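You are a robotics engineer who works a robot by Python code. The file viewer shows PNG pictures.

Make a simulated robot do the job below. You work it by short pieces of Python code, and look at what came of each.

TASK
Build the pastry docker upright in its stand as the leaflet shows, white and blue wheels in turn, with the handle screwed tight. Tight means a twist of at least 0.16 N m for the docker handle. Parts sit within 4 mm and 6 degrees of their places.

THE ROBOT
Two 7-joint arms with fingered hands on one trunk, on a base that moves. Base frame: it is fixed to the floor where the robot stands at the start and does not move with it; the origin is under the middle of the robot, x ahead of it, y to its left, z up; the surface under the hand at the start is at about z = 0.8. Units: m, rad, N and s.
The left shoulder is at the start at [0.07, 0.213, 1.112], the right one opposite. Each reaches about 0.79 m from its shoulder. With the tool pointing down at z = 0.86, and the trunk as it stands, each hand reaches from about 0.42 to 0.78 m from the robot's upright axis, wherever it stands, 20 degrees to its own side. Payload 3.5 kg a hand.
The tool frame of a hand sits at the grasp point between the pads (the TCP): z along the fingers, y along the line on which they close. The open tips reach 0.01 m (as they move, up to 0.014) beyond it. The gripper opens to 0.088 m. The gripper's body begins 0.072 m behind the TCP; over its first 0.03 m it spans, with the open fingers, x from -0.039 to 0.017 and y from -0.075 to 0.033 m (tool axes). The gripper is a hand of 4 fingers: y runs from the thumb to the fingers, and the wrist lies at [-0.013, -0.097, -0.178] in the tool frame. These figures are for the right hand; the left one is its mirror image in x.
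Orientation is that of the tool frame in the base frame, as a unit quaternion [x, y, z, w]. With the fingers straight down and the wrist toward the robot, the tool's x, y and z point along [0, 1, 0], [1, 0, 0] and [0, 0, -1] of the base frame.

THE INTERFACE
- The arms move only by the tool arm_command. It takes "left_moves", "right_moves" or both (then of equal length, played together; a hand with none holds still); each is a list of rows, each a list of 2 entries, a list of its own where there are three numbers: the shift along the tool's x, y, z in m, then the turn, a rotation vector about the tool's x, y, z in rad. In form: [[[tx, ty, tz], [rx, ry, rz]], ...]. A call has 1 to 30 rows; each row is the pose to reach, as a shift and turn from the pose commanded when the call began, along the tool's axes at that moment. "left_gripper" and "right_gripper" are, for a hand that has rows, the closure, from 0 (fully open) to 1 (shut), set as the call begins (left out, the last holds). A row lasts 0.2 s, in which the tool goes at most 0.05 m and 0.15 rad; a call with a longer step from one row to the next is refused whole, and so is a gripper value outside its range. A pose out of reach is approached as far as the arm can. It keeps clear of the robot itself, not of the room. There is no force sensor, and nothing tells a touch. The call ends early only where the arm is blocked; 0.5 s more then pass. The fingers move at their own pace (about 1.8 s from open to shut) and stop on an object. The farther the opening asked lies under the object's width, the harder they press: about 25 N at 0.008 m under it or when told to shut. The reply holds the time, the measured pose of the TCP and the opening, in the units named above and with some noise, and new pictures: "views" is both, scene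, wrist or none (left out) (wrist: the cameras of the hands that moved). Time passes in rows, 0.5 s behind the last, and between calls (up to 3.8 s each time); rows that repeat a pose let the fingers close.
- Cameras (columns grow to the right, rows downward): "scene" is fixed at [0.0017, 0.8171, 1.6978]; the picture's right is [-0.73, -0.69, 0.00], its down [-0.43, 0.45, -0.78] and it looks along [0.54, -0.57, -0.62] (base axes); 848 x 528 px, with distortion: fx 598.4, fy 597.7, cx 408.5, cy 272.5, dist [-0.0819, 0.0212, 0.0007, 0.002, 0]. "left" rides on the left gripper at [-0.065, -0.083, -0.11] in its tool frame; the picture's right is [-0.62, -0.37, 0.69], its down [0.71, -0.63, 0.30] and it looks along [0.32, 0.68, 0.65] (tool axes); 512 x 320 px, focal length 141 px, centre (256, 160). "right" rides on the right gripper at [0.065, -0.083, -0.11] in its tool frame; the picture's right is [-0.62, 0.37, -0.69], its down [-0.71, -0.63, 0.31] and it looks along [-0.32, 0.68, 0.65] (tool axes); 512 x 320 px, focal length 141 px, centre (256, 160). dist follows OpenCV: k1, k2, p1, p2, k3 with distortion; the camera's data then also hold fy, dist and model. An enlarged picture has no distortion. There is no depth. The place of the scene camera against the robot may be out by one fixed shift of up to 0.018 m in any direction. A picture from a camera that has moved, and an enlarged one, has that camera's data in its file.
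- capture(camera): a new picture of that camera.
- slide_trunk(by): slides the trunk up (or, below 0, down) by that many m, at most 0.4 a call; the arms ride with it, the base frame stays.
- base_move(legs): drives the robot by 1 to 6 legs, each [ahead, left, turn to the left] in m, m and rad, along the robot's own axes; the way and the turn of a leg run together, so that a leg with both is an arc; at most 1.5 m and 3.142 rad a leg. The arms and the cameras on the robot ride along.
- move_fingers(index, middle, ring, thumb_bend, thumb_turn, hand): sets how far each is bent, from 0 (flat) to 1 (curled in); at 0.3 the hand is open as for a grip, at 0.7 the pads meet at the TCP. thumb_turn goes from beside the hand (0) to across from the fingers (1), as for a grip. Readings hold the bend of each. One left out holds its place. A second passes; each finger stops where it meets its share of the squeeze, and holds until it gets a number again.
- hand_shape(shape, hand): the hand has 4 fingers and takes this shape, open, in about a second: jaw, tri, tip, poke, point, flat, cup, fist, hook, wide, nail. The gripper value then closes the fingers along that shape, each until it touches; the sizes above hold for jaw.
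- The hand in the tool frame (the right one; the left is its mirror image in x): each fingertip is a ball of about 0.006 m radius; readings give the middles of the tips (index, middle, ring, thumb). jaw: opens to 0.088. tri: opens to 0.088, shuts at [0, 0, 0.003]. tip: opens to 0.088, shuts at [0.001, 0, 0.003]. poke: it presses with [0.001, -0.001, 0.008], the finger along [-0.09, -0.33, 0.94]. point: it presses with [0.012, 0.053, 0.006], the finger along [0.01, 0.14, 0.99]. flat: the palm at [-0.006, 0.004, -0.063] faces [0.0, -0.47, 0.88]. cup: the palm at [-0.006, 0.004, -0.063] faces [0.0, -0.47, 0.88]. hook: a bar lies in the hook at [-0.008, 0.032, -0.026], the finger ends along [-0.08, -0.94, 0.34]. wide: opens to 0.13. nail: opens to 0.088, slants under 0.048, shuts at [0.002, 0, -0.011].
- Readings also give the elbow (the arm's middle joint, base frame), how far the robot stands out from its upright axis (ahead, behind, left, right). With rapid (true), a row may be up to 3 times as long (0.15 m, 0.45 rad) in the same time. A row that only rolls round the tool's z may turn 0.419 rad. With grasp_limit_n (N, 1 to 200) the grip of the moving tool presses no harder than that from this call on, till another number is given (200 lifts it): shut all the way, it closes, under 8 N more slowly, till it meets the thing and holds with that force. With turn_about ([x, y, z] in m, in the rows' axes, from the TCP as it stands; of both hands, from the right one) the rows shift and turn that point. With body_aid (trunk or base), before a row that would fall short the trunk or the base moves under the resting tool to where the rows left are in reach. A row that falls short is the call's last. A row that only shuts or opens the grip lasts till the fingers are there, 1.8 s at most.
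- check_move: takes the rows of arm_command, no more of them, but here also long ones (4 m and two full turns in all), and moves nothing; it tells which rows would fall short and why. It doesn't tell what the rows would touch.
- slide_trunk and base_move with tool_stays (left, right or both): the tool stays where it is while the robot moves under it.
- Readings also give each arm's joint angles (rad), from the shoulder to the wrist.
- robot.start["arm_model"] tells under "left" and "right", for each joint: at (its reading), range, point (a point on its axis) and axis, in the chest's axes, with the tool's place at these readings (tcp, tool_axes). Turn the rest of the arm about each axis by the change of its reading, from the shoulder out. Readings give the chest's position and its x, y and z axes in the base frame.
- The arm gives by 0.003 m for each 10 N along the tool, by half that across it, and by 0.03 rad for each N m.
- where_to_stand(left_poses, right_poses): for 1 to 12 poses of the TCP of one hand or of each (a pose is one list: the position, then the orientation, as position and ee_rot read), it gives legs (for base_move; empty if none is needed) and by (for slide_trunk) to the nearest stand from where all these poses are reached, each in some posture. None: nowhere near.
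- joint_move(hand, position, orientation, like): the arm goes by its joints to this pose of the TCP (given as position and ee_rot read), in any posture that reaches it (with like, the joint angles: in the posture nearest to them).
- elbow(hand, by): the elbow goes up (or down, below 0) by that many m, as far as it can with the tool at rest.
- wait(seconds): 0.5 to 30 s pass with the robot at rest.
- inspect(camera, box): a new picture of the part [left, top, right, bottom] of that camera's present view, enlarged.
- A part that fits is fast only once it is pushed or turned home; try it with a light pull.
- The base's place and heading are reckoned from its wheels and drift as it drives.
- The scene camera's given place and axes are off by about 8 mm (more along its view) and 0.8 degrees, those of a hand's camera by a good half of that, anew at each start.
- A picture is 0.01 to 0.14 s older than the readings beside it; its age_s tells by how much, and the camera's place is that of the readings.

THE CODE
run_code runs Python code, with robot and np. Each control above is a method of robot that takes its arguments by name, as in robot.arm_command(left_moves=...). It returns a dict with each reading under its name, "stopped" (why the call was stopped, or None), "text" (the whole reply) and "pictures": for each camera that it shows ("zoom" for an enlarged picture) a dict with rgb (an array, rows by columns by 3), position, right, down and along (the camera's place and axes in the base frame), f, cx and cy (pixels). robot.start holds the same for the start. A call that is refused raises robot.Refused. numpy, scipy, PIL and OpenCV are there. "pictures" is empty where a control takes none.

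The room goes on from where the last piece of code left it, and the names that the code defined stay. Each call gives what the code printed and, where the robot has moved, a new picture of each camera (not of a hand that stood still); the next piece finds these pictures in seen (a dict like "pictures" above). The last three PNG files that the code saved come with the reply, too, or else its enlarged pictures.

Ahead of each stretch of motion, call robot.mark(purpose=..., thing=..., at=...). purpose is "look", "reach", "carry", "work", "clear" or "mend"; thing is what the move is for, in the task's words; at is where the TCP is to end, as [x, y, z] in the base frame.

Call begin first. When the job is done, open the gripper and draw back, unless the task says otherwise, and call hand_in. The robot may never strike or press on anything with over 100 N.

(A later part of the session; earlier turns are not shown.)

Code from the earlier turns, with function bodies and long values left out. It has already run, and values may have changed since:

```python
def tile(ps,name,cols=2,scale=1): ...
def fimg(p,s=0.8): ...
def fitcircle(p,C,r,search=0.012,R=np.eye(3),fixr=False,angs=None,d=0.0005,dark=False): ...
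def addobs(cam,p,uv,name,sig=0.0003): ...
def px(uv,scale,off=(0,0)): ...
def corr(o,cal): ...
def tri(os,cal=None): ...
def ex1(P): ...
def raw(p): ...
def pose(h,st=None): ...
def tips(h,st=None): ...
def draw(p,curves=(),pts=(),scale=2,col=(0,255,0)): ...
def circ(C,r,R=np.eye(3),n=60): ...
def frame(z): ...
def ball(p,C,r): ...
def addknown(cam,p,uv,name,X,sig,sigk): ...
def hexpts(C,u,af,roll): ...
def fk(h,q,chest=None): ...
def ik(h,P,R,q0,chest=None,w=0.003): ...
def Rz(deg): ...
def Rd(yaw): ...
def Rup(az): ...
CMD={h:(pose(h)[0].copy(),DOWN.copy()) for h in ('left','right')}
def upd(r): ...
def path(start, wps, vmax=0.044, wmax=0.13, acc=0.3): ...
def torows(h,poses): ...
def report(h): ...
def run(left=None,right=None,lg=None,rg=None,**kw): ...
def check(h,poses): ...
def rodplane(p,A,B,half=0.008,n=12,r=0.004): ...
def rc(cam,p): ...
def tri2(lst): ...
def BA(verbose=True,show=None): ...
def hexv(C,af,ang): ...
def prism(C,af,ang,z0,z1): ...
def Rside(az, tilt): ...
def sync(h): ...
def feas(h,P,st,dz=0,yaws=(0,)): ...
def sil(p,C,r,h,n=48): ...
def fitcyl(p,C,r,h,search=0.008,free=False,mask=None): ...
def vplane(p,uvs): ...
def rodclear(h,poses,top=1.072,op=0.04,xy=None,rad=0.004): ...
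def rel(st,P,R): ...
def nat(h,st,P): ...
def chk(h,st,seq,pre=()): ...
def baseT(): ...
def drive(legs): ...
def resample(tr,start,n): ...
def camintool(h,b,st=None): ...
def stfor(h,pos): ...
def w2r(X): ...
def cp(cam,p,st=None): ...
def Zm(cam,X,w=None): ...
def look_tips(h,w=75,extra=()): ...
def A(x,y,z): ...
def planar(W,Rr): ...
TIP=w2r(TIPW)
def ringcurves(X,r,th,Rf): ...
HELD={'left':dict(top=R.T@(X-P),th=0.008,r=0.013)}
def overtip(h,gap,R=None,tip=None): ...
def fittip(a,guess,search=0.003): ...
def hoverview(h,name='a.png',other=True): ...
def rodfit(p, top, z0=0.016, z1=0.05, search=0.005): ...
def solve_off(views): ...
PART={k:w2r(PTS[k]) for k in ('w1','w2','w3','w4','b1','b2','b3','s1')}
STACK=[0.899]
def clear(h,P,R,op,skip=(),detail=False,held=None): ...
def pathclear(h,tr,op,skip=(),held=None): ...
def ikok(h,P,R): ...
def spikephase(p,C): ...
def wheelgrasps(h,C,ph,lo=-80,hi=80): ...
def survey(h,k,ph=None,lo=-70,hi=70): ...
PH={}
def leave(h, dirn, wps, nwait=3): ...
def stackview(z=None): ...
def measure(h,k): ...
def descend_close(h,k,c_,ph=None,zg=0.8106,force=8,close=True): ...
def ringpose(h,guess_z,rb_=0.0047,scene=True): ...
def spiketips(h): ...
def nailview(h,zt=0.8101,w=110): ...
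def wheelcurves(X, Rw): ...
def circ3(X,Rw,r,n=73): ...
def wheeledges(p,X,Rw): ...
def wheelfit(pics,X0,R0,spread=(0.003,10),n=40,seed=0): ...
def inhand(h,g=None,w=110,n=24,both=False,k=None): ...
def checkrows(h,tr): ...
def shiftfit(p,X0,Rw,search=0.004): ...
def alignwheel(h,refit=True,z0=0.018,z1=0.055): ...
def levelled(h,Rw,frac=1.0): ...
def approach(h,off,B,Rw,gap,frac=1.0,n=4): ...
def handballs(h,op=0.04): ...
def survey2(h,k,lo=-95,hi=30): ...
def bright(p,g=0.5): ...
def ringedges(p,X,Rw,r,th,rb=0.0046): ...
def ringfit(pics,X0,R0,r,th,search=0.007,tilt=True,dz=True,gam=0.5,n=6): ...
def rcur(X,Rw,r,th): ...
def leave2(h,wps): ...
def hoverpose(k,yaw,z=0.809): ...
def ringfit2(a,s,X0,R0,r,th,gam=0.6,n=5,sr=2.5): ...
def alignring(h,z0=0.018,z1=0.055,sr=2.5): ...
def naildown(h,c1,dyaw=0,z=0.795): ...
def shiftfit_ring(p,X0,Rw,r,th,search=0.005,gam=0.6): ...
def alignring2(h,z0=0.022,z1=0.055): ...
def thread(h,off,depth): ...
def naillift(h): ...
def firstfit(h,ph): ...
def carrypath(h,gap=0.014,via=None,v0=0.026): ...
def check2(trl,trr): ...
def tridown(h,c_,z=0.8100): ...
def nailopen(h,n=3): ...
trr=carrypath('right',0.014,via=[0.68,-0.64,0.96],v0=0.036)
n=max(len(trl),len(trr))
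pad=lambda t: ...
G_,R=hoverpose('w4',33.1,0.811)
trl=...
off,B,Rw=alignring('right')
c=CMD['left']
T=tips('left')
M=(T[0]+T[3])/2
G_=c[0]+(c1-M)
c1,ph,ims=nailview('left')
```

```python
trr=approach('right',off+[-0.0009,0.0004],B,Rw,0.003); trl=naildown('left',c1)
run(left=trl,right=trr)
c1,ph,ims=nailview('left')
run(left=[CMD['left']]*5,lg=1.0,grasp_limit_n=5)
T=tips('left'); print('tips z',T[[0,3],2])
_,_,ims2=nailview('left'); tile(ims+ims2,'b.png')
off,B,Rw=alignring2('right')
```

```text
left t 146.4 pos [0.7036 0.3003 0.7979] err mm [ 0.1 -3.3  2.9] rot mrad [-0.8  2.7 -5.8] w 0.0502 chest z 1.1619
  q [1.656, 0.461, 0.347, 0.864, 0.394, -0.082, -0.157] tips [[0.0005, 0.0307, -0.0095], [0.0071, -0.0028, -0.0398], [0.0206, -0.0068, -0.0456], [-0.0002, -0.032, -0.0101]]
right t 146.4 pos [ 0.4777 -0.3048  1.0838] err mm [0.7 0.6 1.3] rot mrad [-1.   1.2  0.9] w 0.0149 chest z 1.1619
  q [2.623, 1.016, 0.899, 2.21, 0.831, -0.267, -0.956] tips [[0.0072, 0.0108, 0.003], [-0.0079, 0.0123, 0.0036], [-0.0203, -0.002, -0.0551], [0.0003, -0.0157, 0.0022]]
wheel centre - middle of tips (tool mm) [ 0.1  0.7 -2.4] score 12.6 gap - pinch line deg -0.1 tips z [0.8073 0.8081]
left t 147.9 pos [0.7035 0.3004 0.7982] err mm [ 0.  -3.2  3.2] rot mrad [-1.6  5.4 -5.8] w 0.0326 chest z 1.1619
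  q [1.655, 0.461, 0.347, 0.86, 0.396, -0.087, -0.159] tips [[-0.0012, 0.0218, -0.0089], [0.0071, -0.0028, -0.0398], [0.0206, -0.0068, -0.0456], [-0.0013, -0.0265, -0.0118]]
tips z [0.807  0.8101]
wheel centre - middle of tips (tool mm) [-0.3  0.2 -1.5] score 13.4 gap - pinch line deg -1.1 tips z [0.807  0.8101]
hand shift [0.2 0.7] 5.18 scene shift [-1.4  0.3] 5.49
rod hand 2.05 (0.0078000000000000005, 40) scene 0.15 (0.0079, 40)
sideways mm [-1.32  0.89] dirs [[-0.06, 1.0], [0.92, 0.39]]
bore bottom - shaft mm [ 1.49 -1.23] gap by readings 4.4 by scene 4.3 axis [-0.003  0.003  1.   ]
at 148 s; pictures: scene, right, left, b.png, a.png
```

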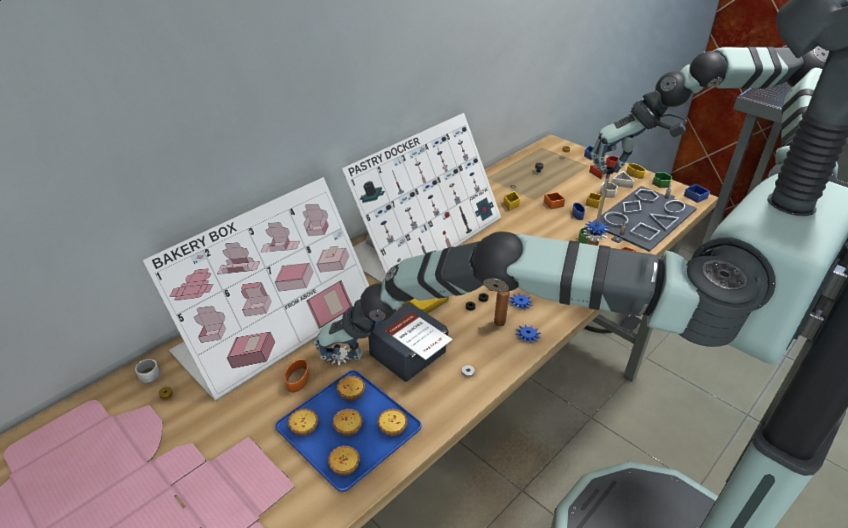

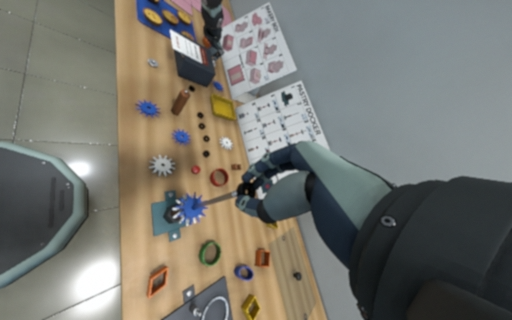

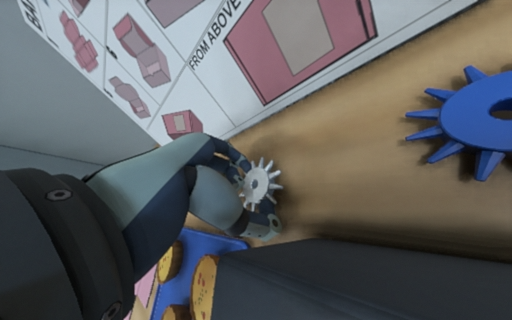

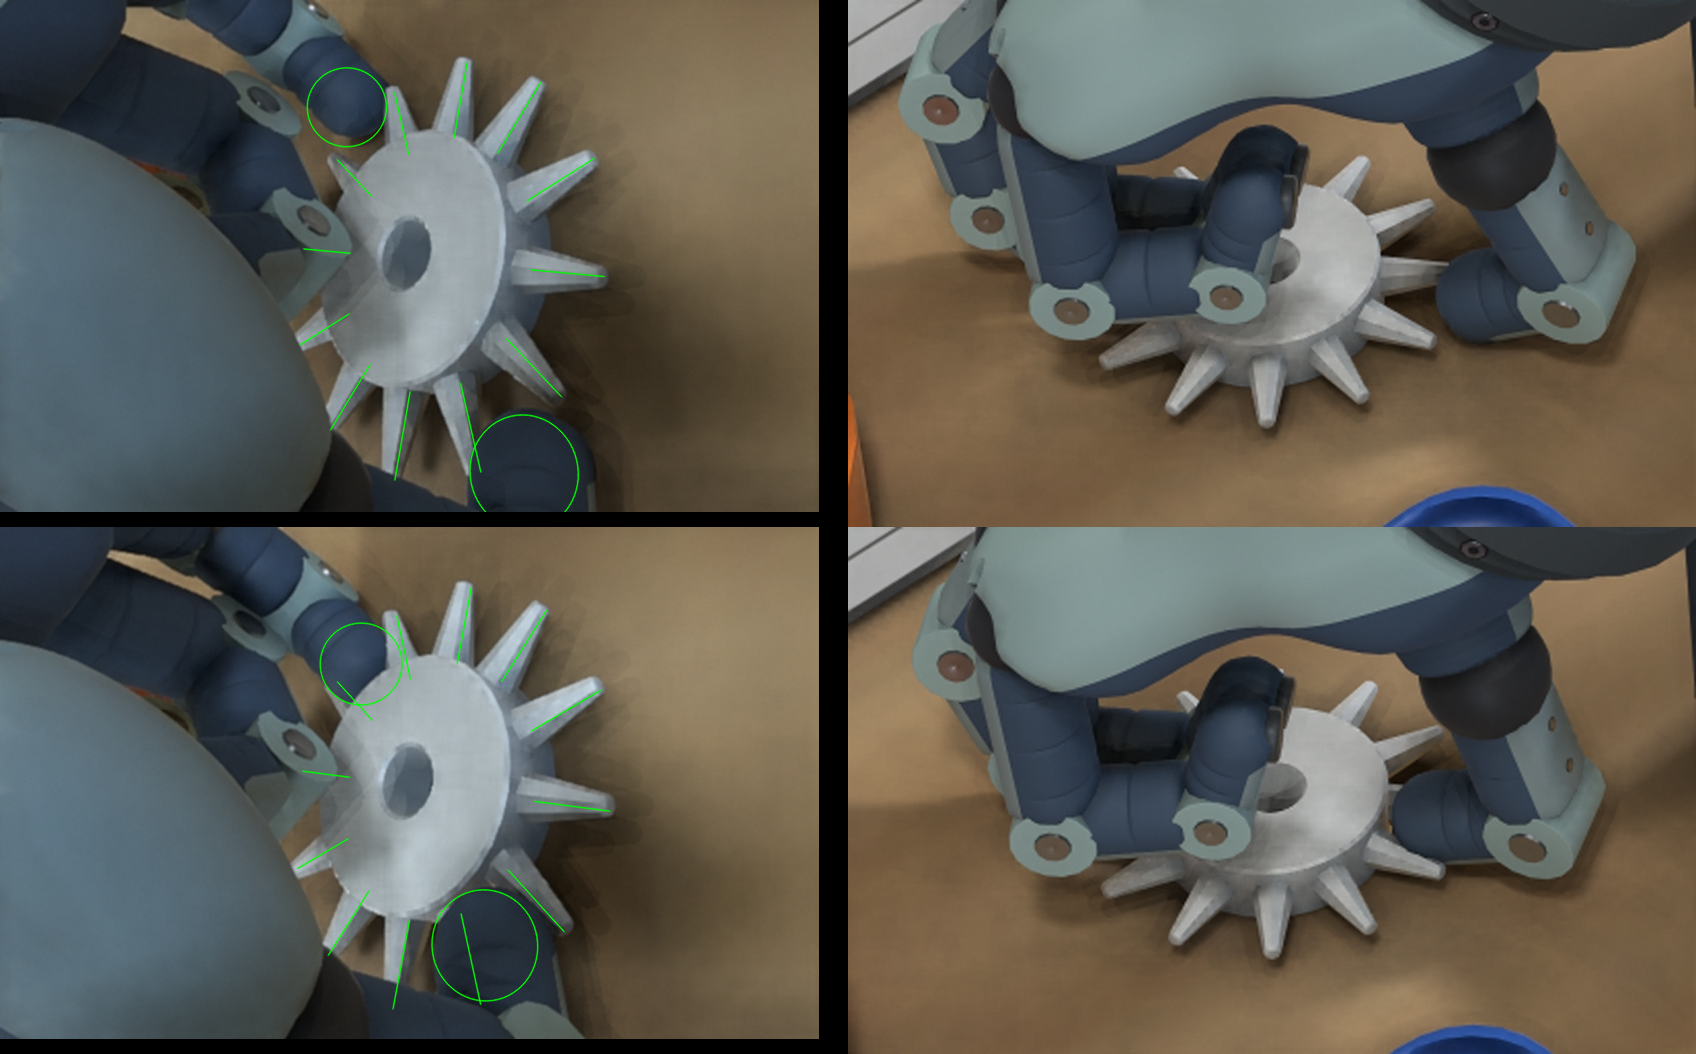

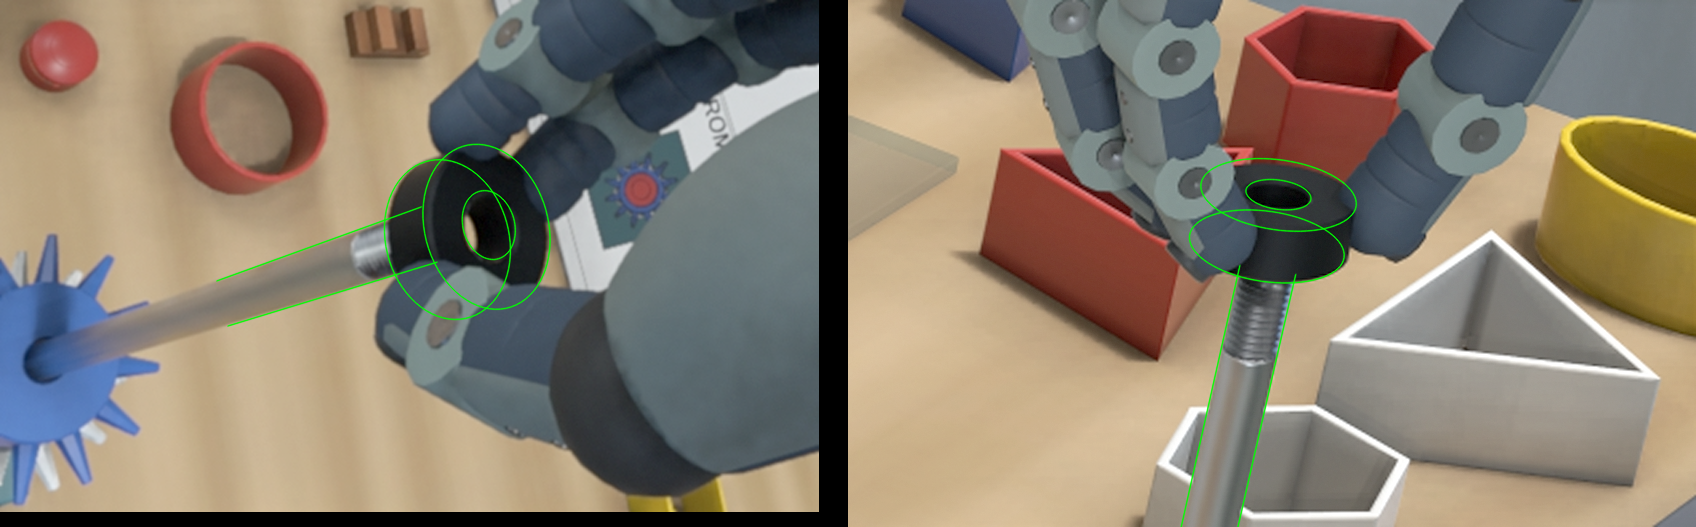

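```python
c=CMD['right']; d=np.array([-off[0],-off[1],0])
trr=[(c[0]+d*f-[0,0,z],c[1]) for f,z in ((0.6,0.001),(1,0.002),(1,0.003))]
robot.mark(purpose='carry',thing='white wheel',at=(CMD['left'][0]+[0,0,0.04]).tolist())
run(left=naillift('left'),right=trr)
a,X,Rw=firstfit('left',ph); tile([draw(a,wheelcurves(X,Rw),[],1.6)],'b.png',1)
off,B,Rw=alignring2('right')
```

```text
left t 149.6 pos [0.7044 0.3014 0.8359] err mm [ 0.9 -2.2  0.9] rot mrad [ 1.9  3.5 -5.8] w 0.0268 chest z 1.1595
  q [1.787, 0.497, 0.367, 0.974, 0.466, -0.079, -0.202] tips [[-0.0017, 0.012, -0.0073], [0.0071, -0.0028, -0.0398], [0.0206, -0.0068, -0.0456], [-0.0005, -0.0329, -0.0087]]
right t 149.6 pos [ 0.4753 -0.3037  1.0805] err mm [-0.2  0.4  1. ] rot mrad [-1.   1.2  0.9] w 0.0151 chest z 1.1595
  q [2.623, 1.012, 0.902, 2.215, 0.829, -0.265, -0.948] tips [[0.0071, 0.0096, 0.003], [-0.0082, 0.0132, 0.0046], [-0.0203, -0.002, -0.0551], [-0.0016, -0.016, 0.0015]]
left top in tool mm [-1.9 -9.2 -9.4] axis [ 0.039 -0.007 -0.999] score [np.float64(6.9), np.float64(6.9), np.float64(6.9)]
hand shift [0.4 0.6] 5.09 scene shift [-3.3  0.5] 5.68
rod hand 1.15 (0.0079, 40) scene 0.2 (0.0078000000000000005, 40)
sideways mm [0.59 0.86] dirs [[-0.04, 1.0], [0.92, 0.39]]
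bore bottom - shaft mm [0.67 0.62] gap by readings 1.0 by scene 1.2 axis [-0.003  0.003  1.   ]
at 150 s; pictures: scene, right, left, b.png, a.png
```

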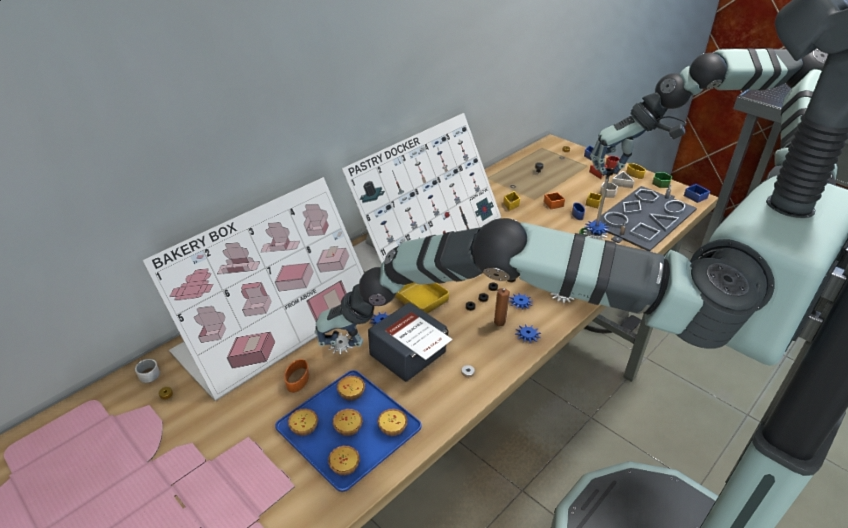

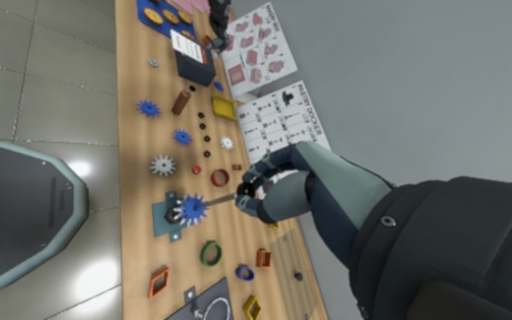

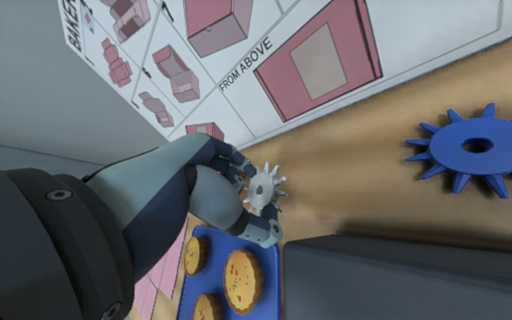

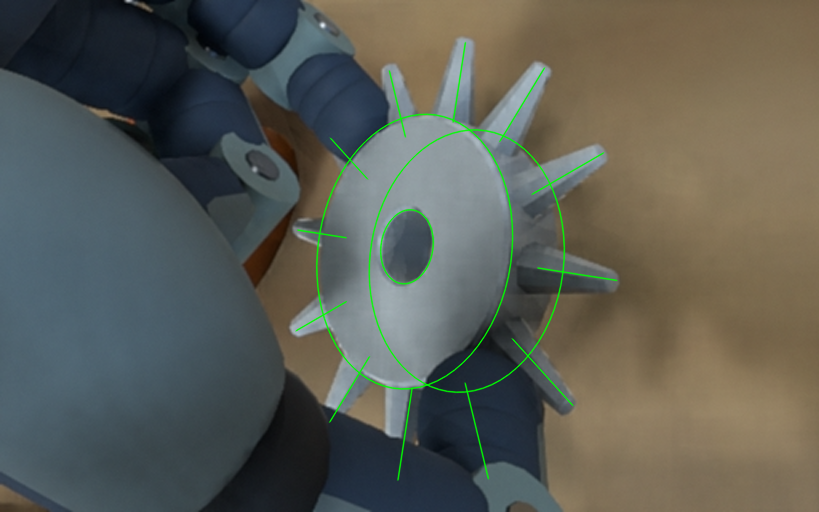

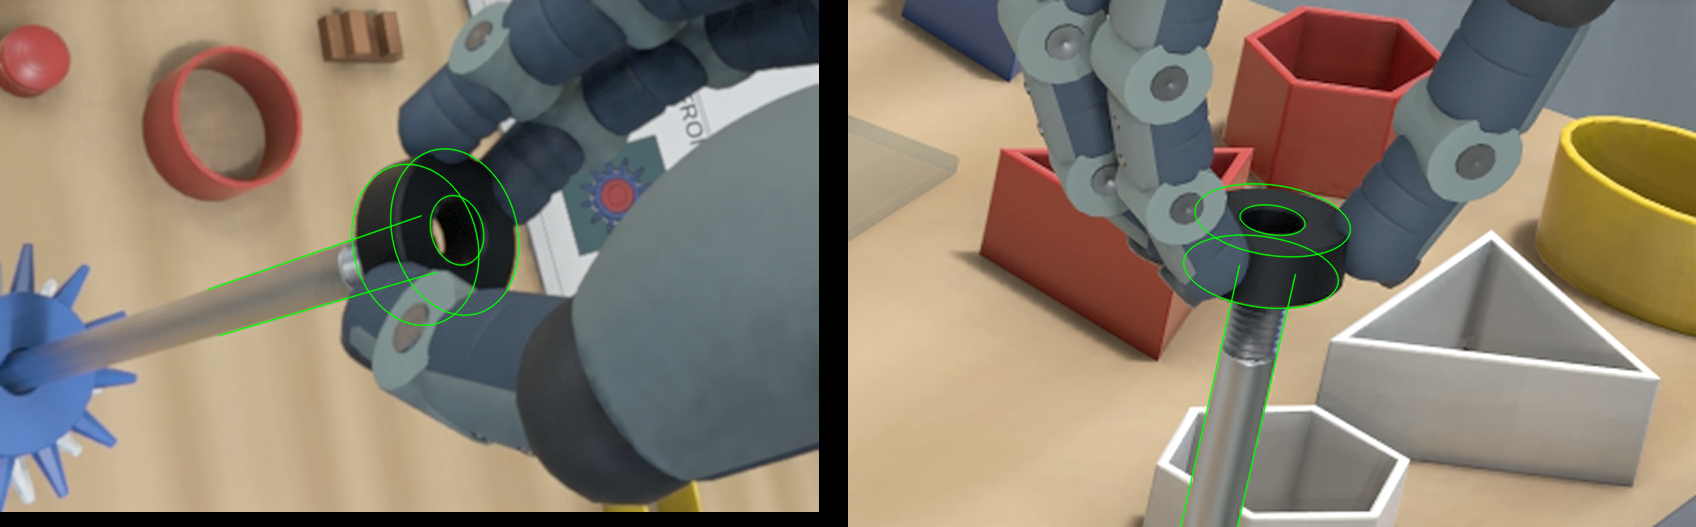

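```python
del PART['w4']
trr=thread('right',off*0.7,0.0125); c=CMD['left']
trl=path(c,[dict(p=c[0]+[-0.005,-0.005,0.10],v=0.026)],acc=0.2)
robot.mark(purpose='carry',thing='spacer',at=trr[-1][0].tolist())
run(left=trl,right=trr)
a,X,Rw=inhand('left')
tile([draw(a,wheelcurves(X,Rw),[],1.6),bright(Zm('scene',TIP,55),0.7)],'a.png')
PARK=np.array([0.53,-0.55,1.10])
trr=[CMD['right']]*2+path(CMD['right'],[dict(p=CMD['right'][0]+[0,0,0.035],v=0.02,r=0.012),dict(p=PARK,R=Rd(10))])
sync('left'); trl=carrypath('left',via=[0.67,0.24,1.02],v0=0.036)
print(len(trl),len(trr),pathclear('left',trl,0.03,held=0.03)); print(check2(trl,trr))
```

```text
left t 151.3 pos [0.6985 0.2967 0.9369] err mm [ 0.  -1.9  1.9] rot mrad [ 1.9  3.5 -5.8] w 0.0281 chest z 1.1595
  q [2.073, 0.517, 0.328, 1.14, 0.59, -0.147, -0.234] tips [[-0.0017, 0.012, -0.0073], [0.0072, -0.0032, -0.0478], [0.0217, -0.0048, -0.052], [-0.0002, -0.0308, -0.0075]]
right t 151.3 pos [ 0.4752 -0.3036  1.0679] err mm [0.2 1.  0.9] rot mrad [-1.   1.2  0.9] w 0.0148 chest z 1.1595
  q [2.602, 1.019, 0.887, 2.234, 0.813, -0.229, -0.955] tips [[0.0071, 0.0096, 0.003], [-0.0081, 0.0122, 0.0031], [-0.0203, -0.002, -0.0551], [-0.0005, -0.0163, 0.0018]]
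left top in tool mm [-1.7 -9.3 -8.1] axis [-0.002 -0.012 -1.   ] score [np.float64(6.92), np.float64(6.92), np.float64(6.92)]
24 12 ((np.float64(8.7), 'rod'), 23)
every row is in reach
left fingertips at the last pose, as now bent (base frame): [[0.492, -0.323, 1.092], [0.488, -0.306, 1.133], [0.496, -0.294, 1.138], [0.463, -0.291, 1.093]]
right fingertips at the last pose, as now bent (base frame): [[0.539, -0.54, 1.097], [0.544, -0.555, 1.097], [0.531, -0.57, 1.155], [0.515, -0.552, 1.098]]
at 151 s; pictures: scene, right, left, a.png
```

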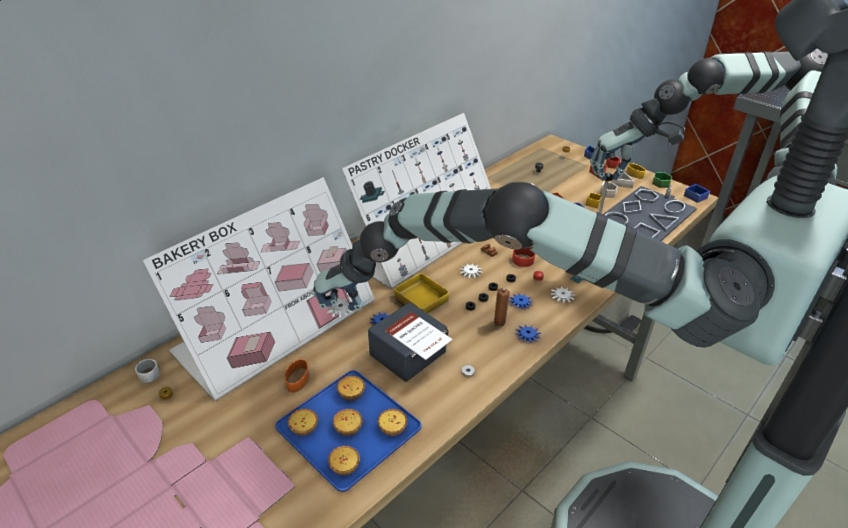

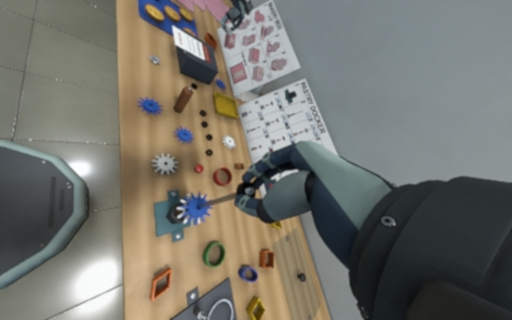

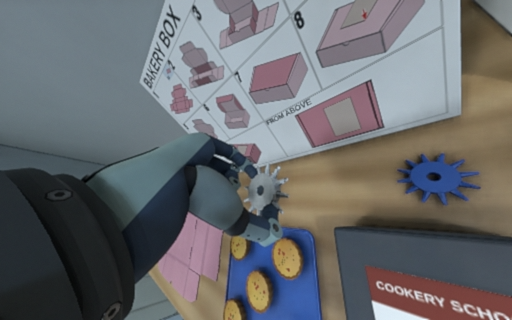

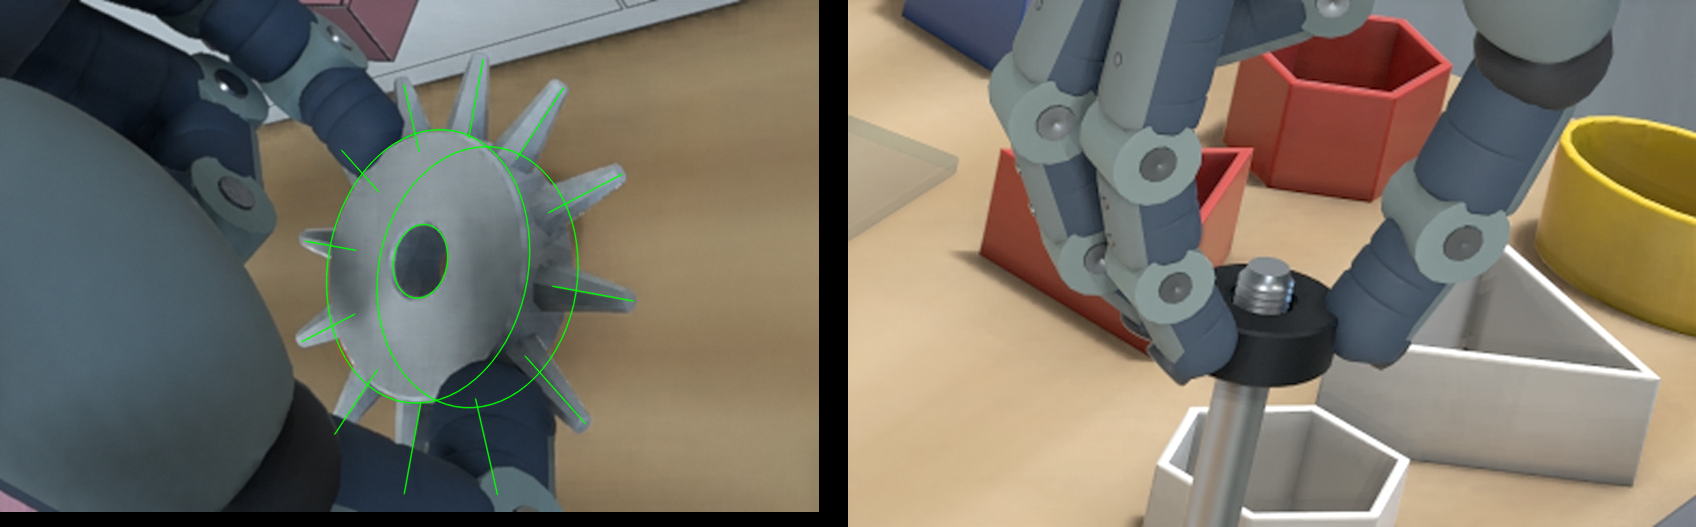

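```python
cb,pb,im=measure('left','b4'); PART['b4']=cb; PH['b4']=pb
robot.mark(purpose='carry',thing='white wheel',at=trl[-1][0].tolist())
run(left=trl,right=trr,rg=0.55)
del HELD['right']; STACK[0]=0.9435
off,B,Rw=alignwheel('left')
s2,_=stackview(); tile([im,s2],'b.png')
```

```text
b4 seen - expected mm [0.4 2.1 0. ] r 4.77 score 12.3
phase 29.6 was None
left t 157.2 pos [ 0.484  -0.3141  1.084 ] err mm [-1.2 -1.4 -2.8] rot mrad [ 1.8  0.8 -1.4] w 0.0281 chest z 1.1609
  q [2.503, -0.206, 1.063, 1.574, 0.522, -0.29, -0.276] tips [[-0.0017, 0.012, -0.0073], [0.0072, -0.0032, -0.0478], [0.0217, -0.0048, -0.052], [-0.0002, -0.0308, -0.0075]]
right t 157.2 pos [ 0.5317 -0.5487  1.0997] err mm [ 1.7  1.3 -0.3] rot mrad [ 7.2 -0.8  6.8] w 0.0395 chest z 1.1609
  q [2.721, 1.227, 0.775, 1.663, 1.201, -0.244, -1.321] tips [[0.0074, 0.025, 0.0034], [-0.0083, 0.0255, 0.0024], [-0.0213, -0.0046, -0.0467], [0.0001, -0.0269, 0.0028]]
left top in tool mm [-1.3 -8.3 -7.4] axis [ 0.003 -0.038 -0.999] score [np.float64(8.79), np.float64(8.78), np.float64(8.78)]
scene shift [-0.6  0.9] 6.57
rod hand 1.1 (0.0078000000000000005, 40) scene 0.2 (0.0078000000000000005, 40)
sideways mm [-3.18 -0.32] dirs [[0.04, 1.0], [0.92, 0.39]]
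bore bottom - shaft mm [ 1.02 -3.22] gap 10.5 axis [-0.024  0.027  0.999]
at 157 s; pictures: scene, right, left, a.png, b.png
```

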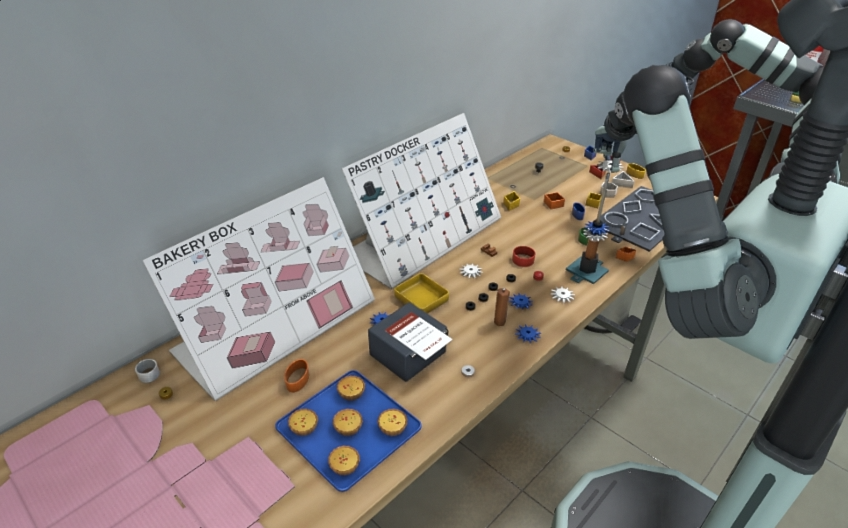

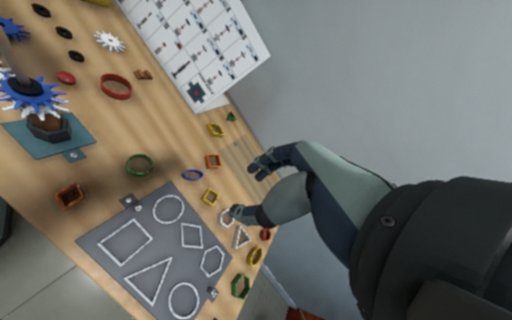

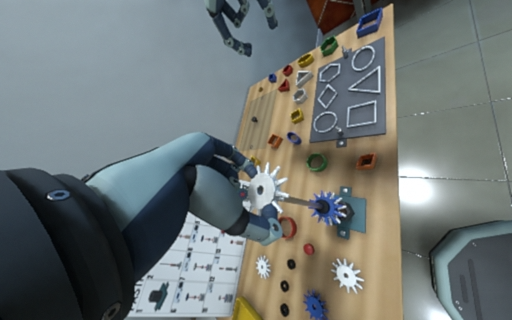

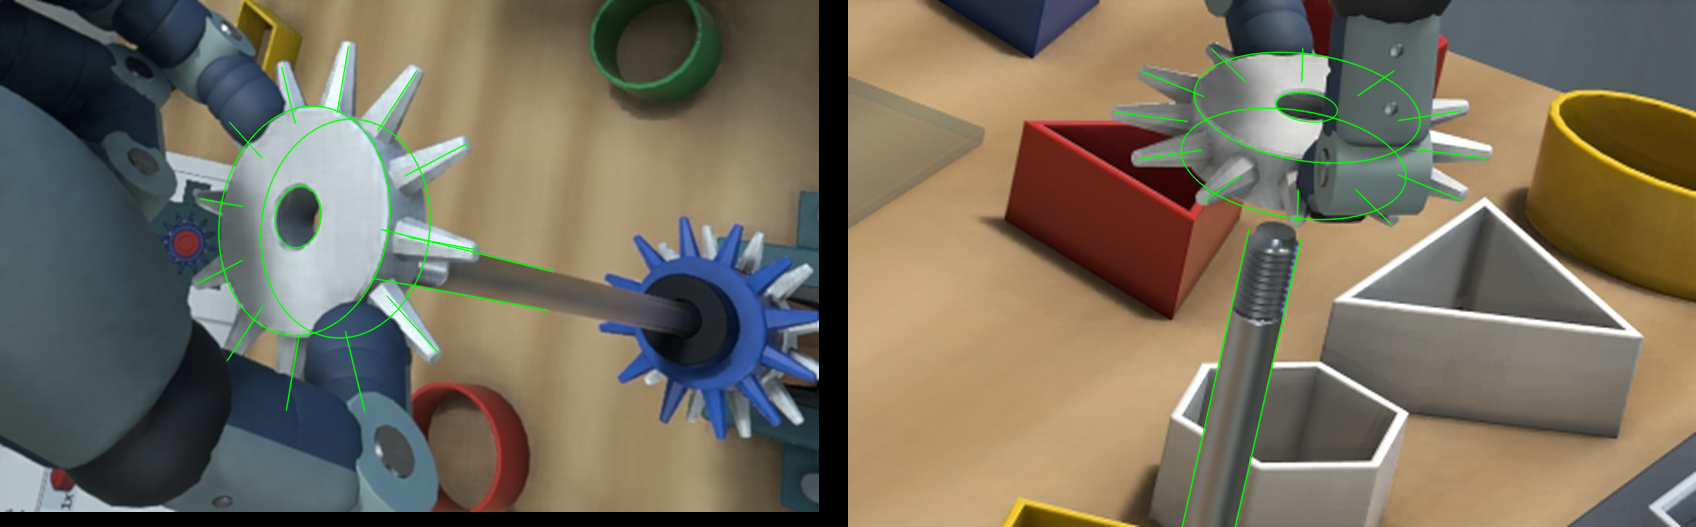

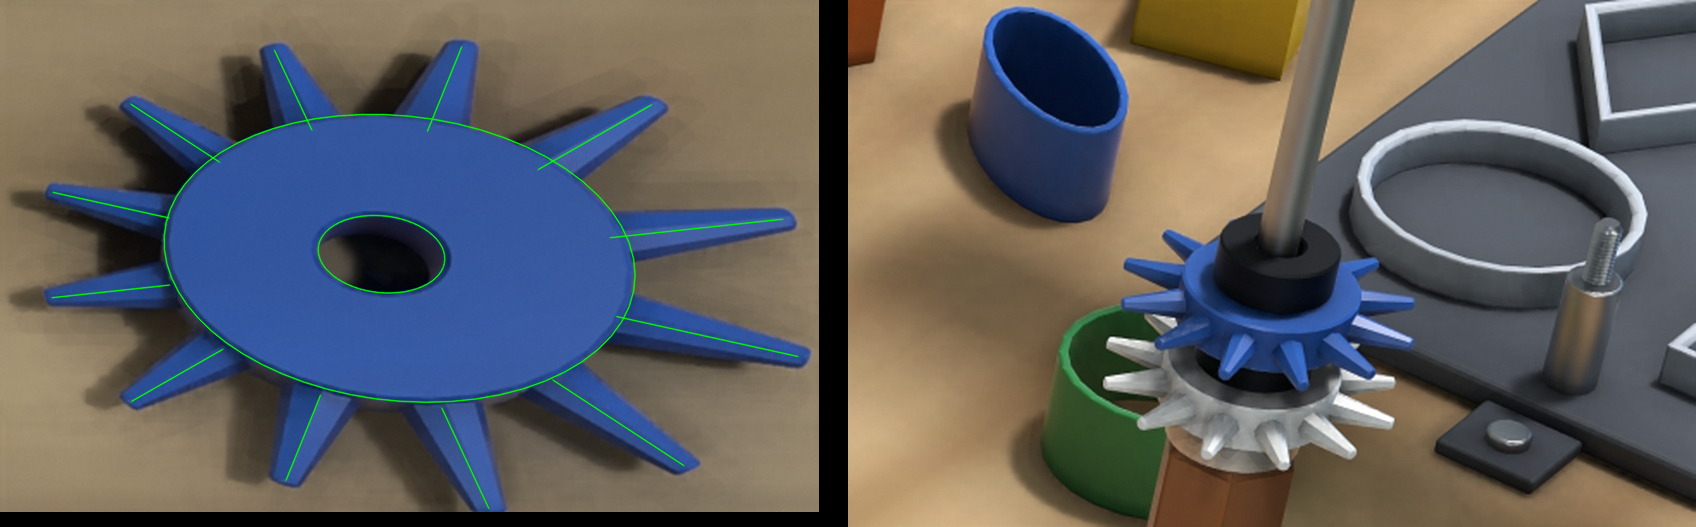

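```python
run(left=approach('left',off*[1,0.8],B,Rw,0.002))
off,B,Rw=alignwheel('left')
```

```text
left t 158.8 pos [ 0.4825 -0.3105  1.0747] err mm [-1.7 -0.3 -3.2] rot mrad [ 2.7  3.8 -1.3] w 0.0281 chest z 1.1609
  q [2.491, -0.218, 1.051, 1.559, 0.525, -0.323, -0.284] tips [[-0.0017, 0.012, -0.0073], [0.0072, -0.0032, -0.0478], [0.0217, -0.0048, -0.052], [-0.0002, -0.0308, -0.0075]]
left top in tool mm [-1.2 -8.2 -7.4] axis [ 0.004 -0.045 -0.999] score [np.float64(8.7), np.float64(8.7), np.float64(8.7)]
scene shift [-1.3  1.8] 6.99
rod hand 1.3 (0.008, 40) scene 0.2 (0.0078000000000000005, 40)
sideways mm [0.17 0.54] dirs [[0.04, 1.0], [0.92, 0.39]]
bore bottom - shaft mm [0.52 0.14] gap 1.5 axis [-0.002  0.005  1.   ]
at 159 s; pictures: scene, left, a.png
```

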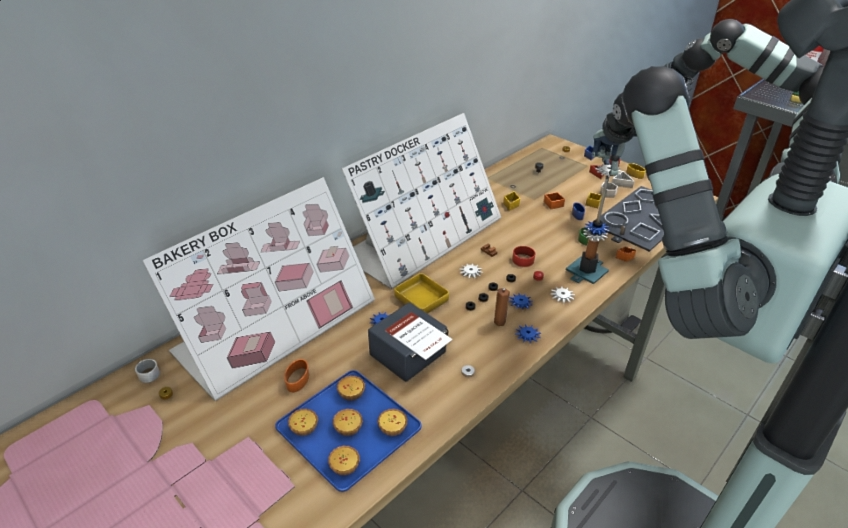

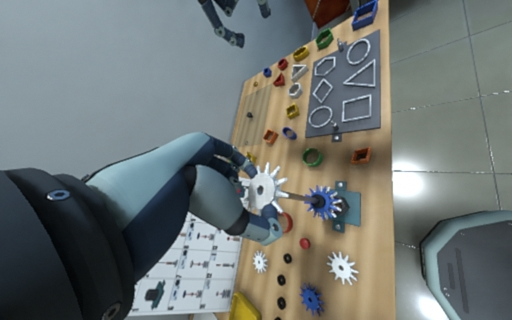

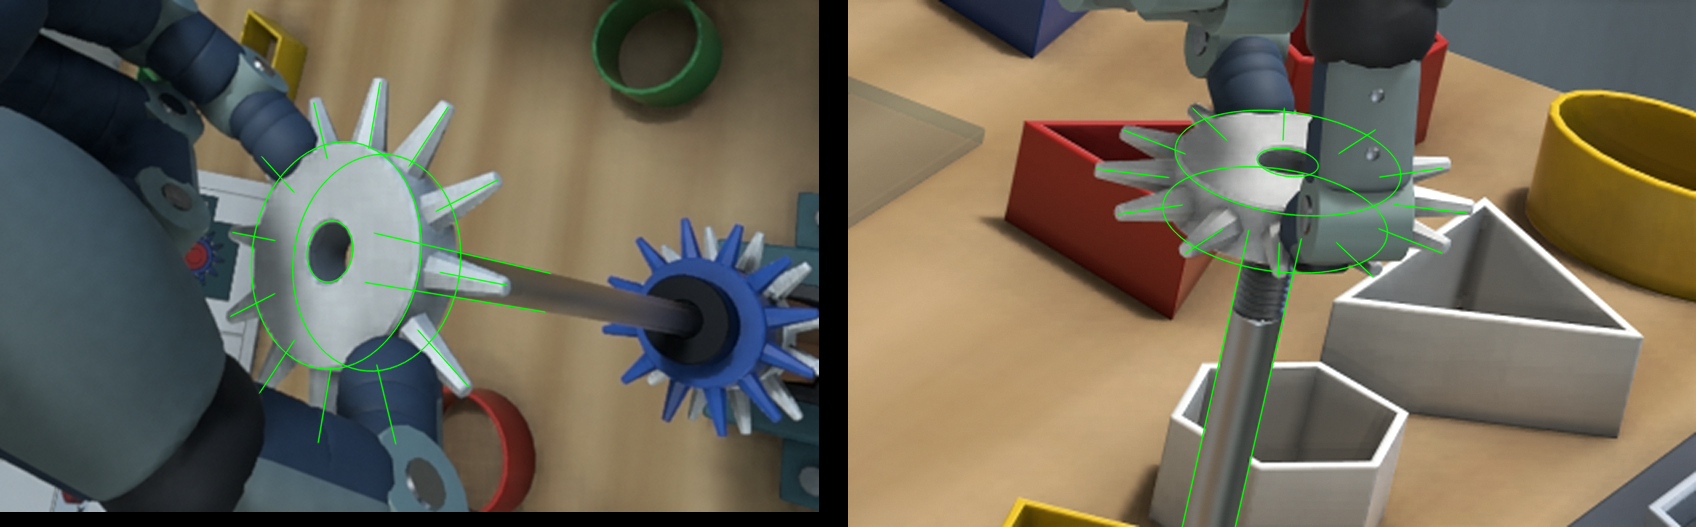

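```python
run(left=thread('left',off,0.016))
def through(h):
    a=Zm(h,TIP,90); s=Zm('scene',TIP-[0,0,0.005],55); tile([draw(bright(a,0.8),[],[],1.6),bright(s,0.8)],'a.png')
through('left')
for k in ('k1','k5'): survey2('left',k,-90,30)
```

```text
left t 160.7 pos [ 0.4827 -0.3108  1.0609] err mm [-1.  -0.5 -1. ] rot mrad [ 2.7  3.8 -1.3] w 0.0281 chest z 1.1609
  q [2.468, -0.23, 1.04, 1.576, 0.517, -0.283, -0.278] tips [[-0.0017, 0.012, -0.0073], [0.0072, -0.0032, -0.0478], [0.0217, -0.0048, -0.052], [-0.0002, -0.0308, -0.0075]]
   k1 yaw -90.0 (np.float64(-1.6), 'k2') ik 0.2
   k1 yaw -75.0 (np.float64(5.9), 'red') ik 0.1
   k1 yaw -60.0 (np.float64(6.8), 'red') ik 0.1
   k1 yaw -45.0 (np.float64(7.1), 'b1') ik 0.1
   k1 yaw -30.0 (np.float64(7.7), 'b1') ik 0.1
   k1 yaw -15.0 (np.float64(13.3), 'b1') ik 0.1
   k1 yaw 0.0 (np.float64(21.4), 'k2') ik 0.1
   k1 yaw 15.0 (np.float64(15.5), 'k2') ik 0.1
   k1 yaw 30.0 (np.float64(12.6), 'k2') ik 0.3
   k5 yaw -90.0 (np.float64(-22.5), 'disp') ik 0.2
   k5 yaw -75.0 (np.float64(-21.1), 'disp') ik 0.2
   k5 yaw -60.0 (np.float64(-16.9), 'disp') ik 0.1
   k5 yaw -45.0 (np.float64(-10.4), 'disp') ik 0.2
   k5 yaw -30.0 (np.float64(-3.8), 'disp') ik 0.2
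   k5 yaw -15.0 (np.float64(-4.2), 'disp') ik 0.2
   k5 yaw 0.0 (np.float64(-6.4), 'disp') ik 0.1
   k5 yaw 15.0 (np.float64(-8.7), 'disp') ik 0.1
   k5 yaw 30.0 (np.float64(-11.8), 'disp') ik 0.1
at 161 s; pictures: scene, left, a.png
```

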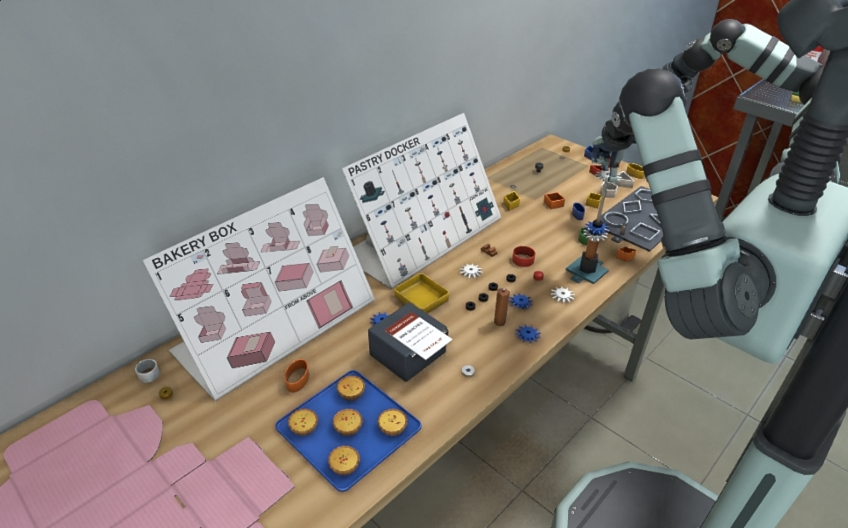

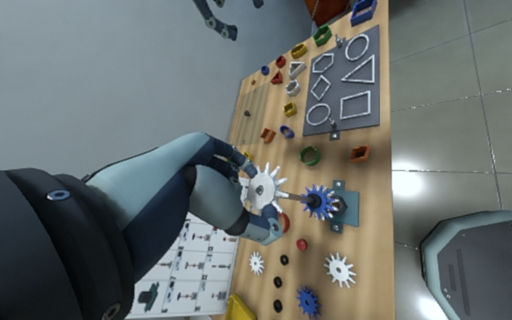

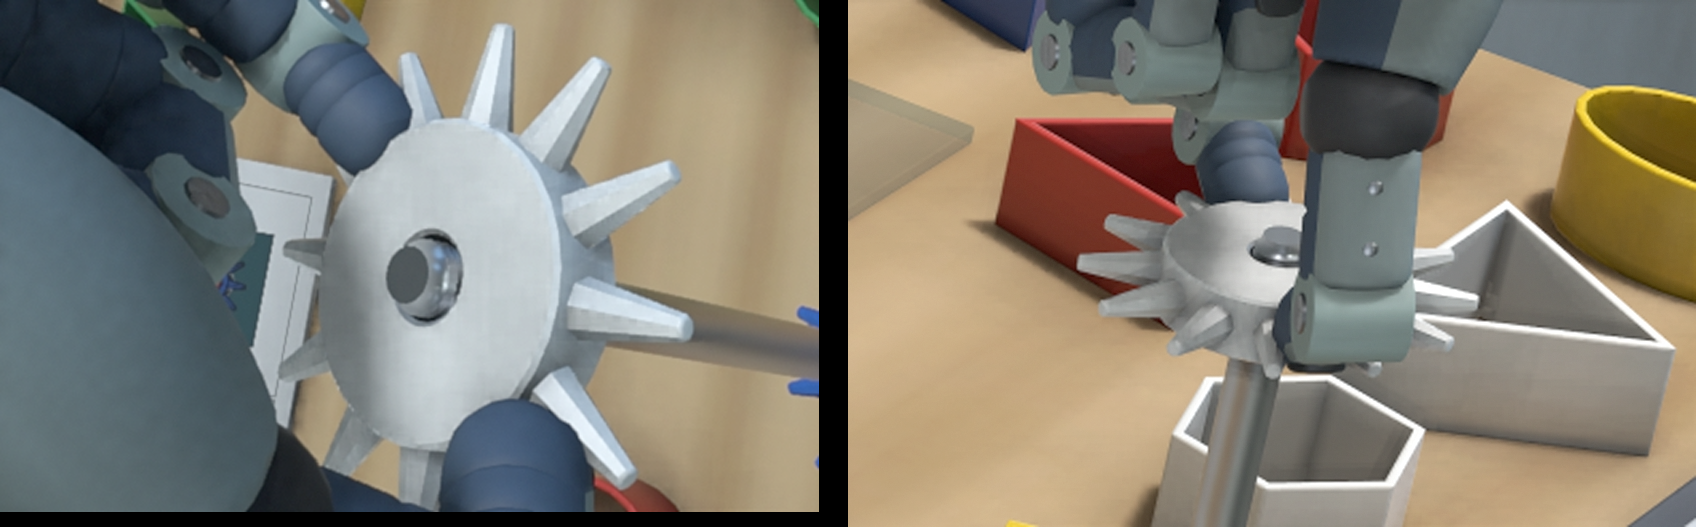

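```python
def release(h,th):
    robot.mark(purpose='clear',thing=THING[0],at=CMD[h][0].tolist())
    run(**{h:nailopen(h),h[0]+'g':0.36 if HELD[h]['r']>0.015 else 0.55},grasp_limit_n=200); del HELD[h]; STACK[0]+=th
def goto(h,k,yaw,op,z=0.809,via=None):
    sync(h); G_,R=hoverpose(k,yaw,z); p=CMD[h][0]; d=(G_-p)*[1,1,0]; L=np.linalg.norm(d)
    mid=p+d*0.75+[0,0,0.02] if via is None else np.array(via)
    tr=leave2(h,[dict(p=mid,r=0.10),dict(p=G_+[0,0,0.09],R=R,r=0.05),dict(p=G_,v=0.024)])
    print(len(tr),pathclear(h,tr[3:],op,(k,)),checkrows(h,tr).split('\n')[0]); return tr
THING=['white wheel']
tr=goto('left','k1',-10,0.034)
release('left',0.010)
s2,_=stackview(); tile([s2],'b.png',1)
tr=goto('left','k1',-10,0.034)
```

```text
15 ((np.float64(19.8), 'b1'), 11) every row is in reach
left t 161.8 pos [ 0.4805 -0.3078  1.0614] err mm [ 1.3 -0.5  0.3] rot mrad [ 0.8  3.1 -1.3] w 0.0568 chest z 1.1609
  q [2.477, -0.216, 1.045, 1.604, 0.518, -0.272, -0.271] tips [[0.0001, 0.0339, -0.0059], [0.0066, -0.0026, -0.04], [0.0203, -0.0061, -0.0465], [-0.0002, -0.0354, -0.0055]]
15 ((np.float64(19.8), 'b1'), 11) every row is in reach
at 162 s; pictures: scene, left, b.png
```

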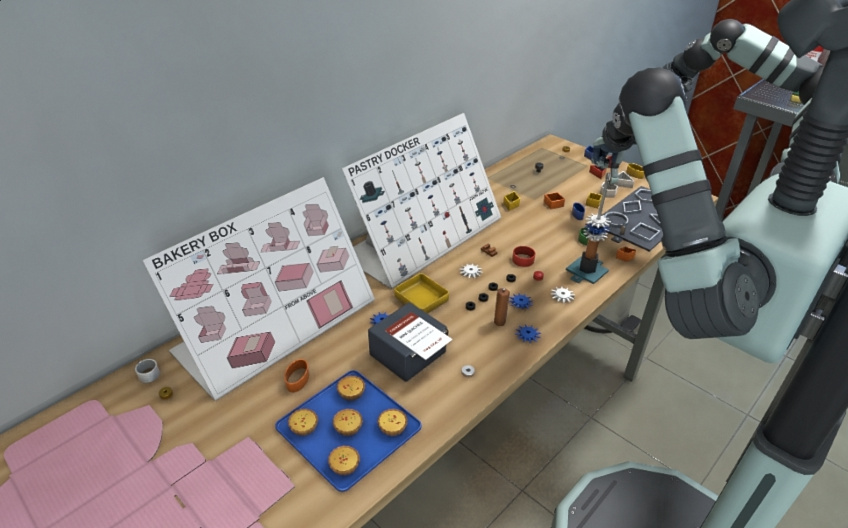

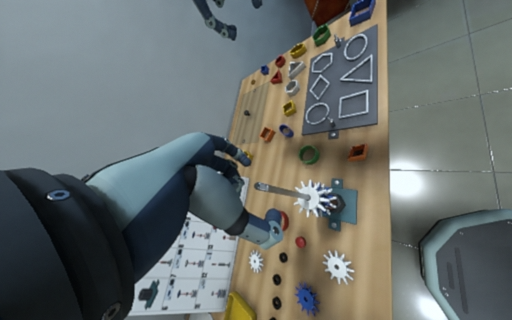

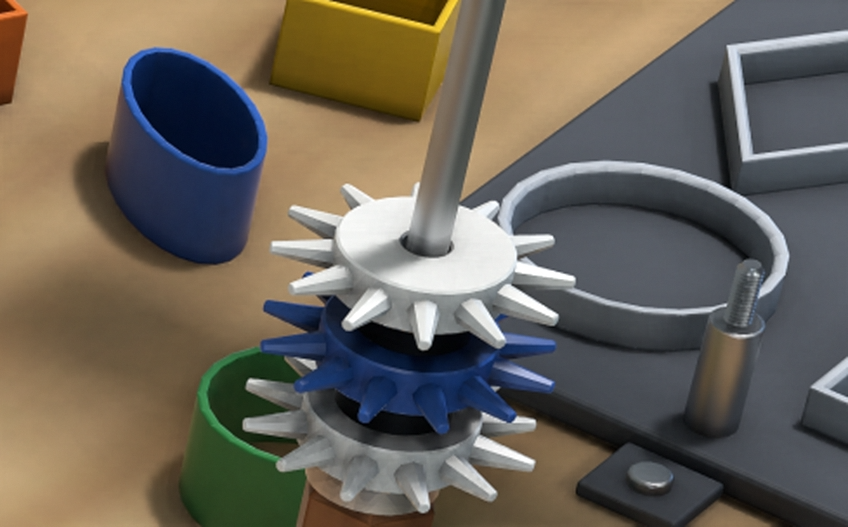

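```python
THING[0]='spacer'
robot.mark(purpose='reach',thing='spacer',at=tr[-1][0].tolist())
run(left=tr,lg=0.61)
def ringview(h,k,w=70):
    P,R=pose(h); T=tips(h); M=(T[0]+T[3])/2; C=PART[k]; r,th=(0.011,0.0085) if k[0]=='k' else (0.013,0.008)
    a=Zm(h,C,w); X,Rw,sc_=ringfit([a],np.array([C[0],C[1],0.8003+th]),np.eye(3),r,th,0.004,tilt=False,dz=False,n=3)
    print('centre - middle of tips (tool mm)',np.round(R.T@(X-M)*1e3,1),'moved',np.round((X-C)*1e3,1),sc_,'tips z',np.round(T[[0,3],2],4))
    return X,[draw(bright(a,0.6),rcur(X,Rw,r,th)+[ball(a,t,0.006) for t in T[[0,3]]],[],1.6),bright(Zm('scene',X,50),0.7)]
c1,ims=ringview('left','k1'); tile(ims,'a.png')
```

```text
left t 165.2 pos [ 0.5913 -0.1502  0.8102] err mm [-2.4  1.4  1.2] rot mrad [ 0.5  5.6 -2.4] w 0.0343 chest z 1.1604
  q [1.861, -0.159, 0.628, 1.506, 0.569, 0.307, -0.038] tips [[-0.0011, 0.0229, -0.0099], [0.0072, -0.0032, -0.0389], [0.021, -0.0064, -0.0467], [-0.0007, -0.0238, -0.0101]]
centre - middle of tips (tool mm) [ 0.8  1.9 11.4] moved [-1.   1.1 -0.7] [7.6, 7.6, 7.6] tips z [0.82   0.8204]
at 165 s; pictures: scene, left, a.png
```

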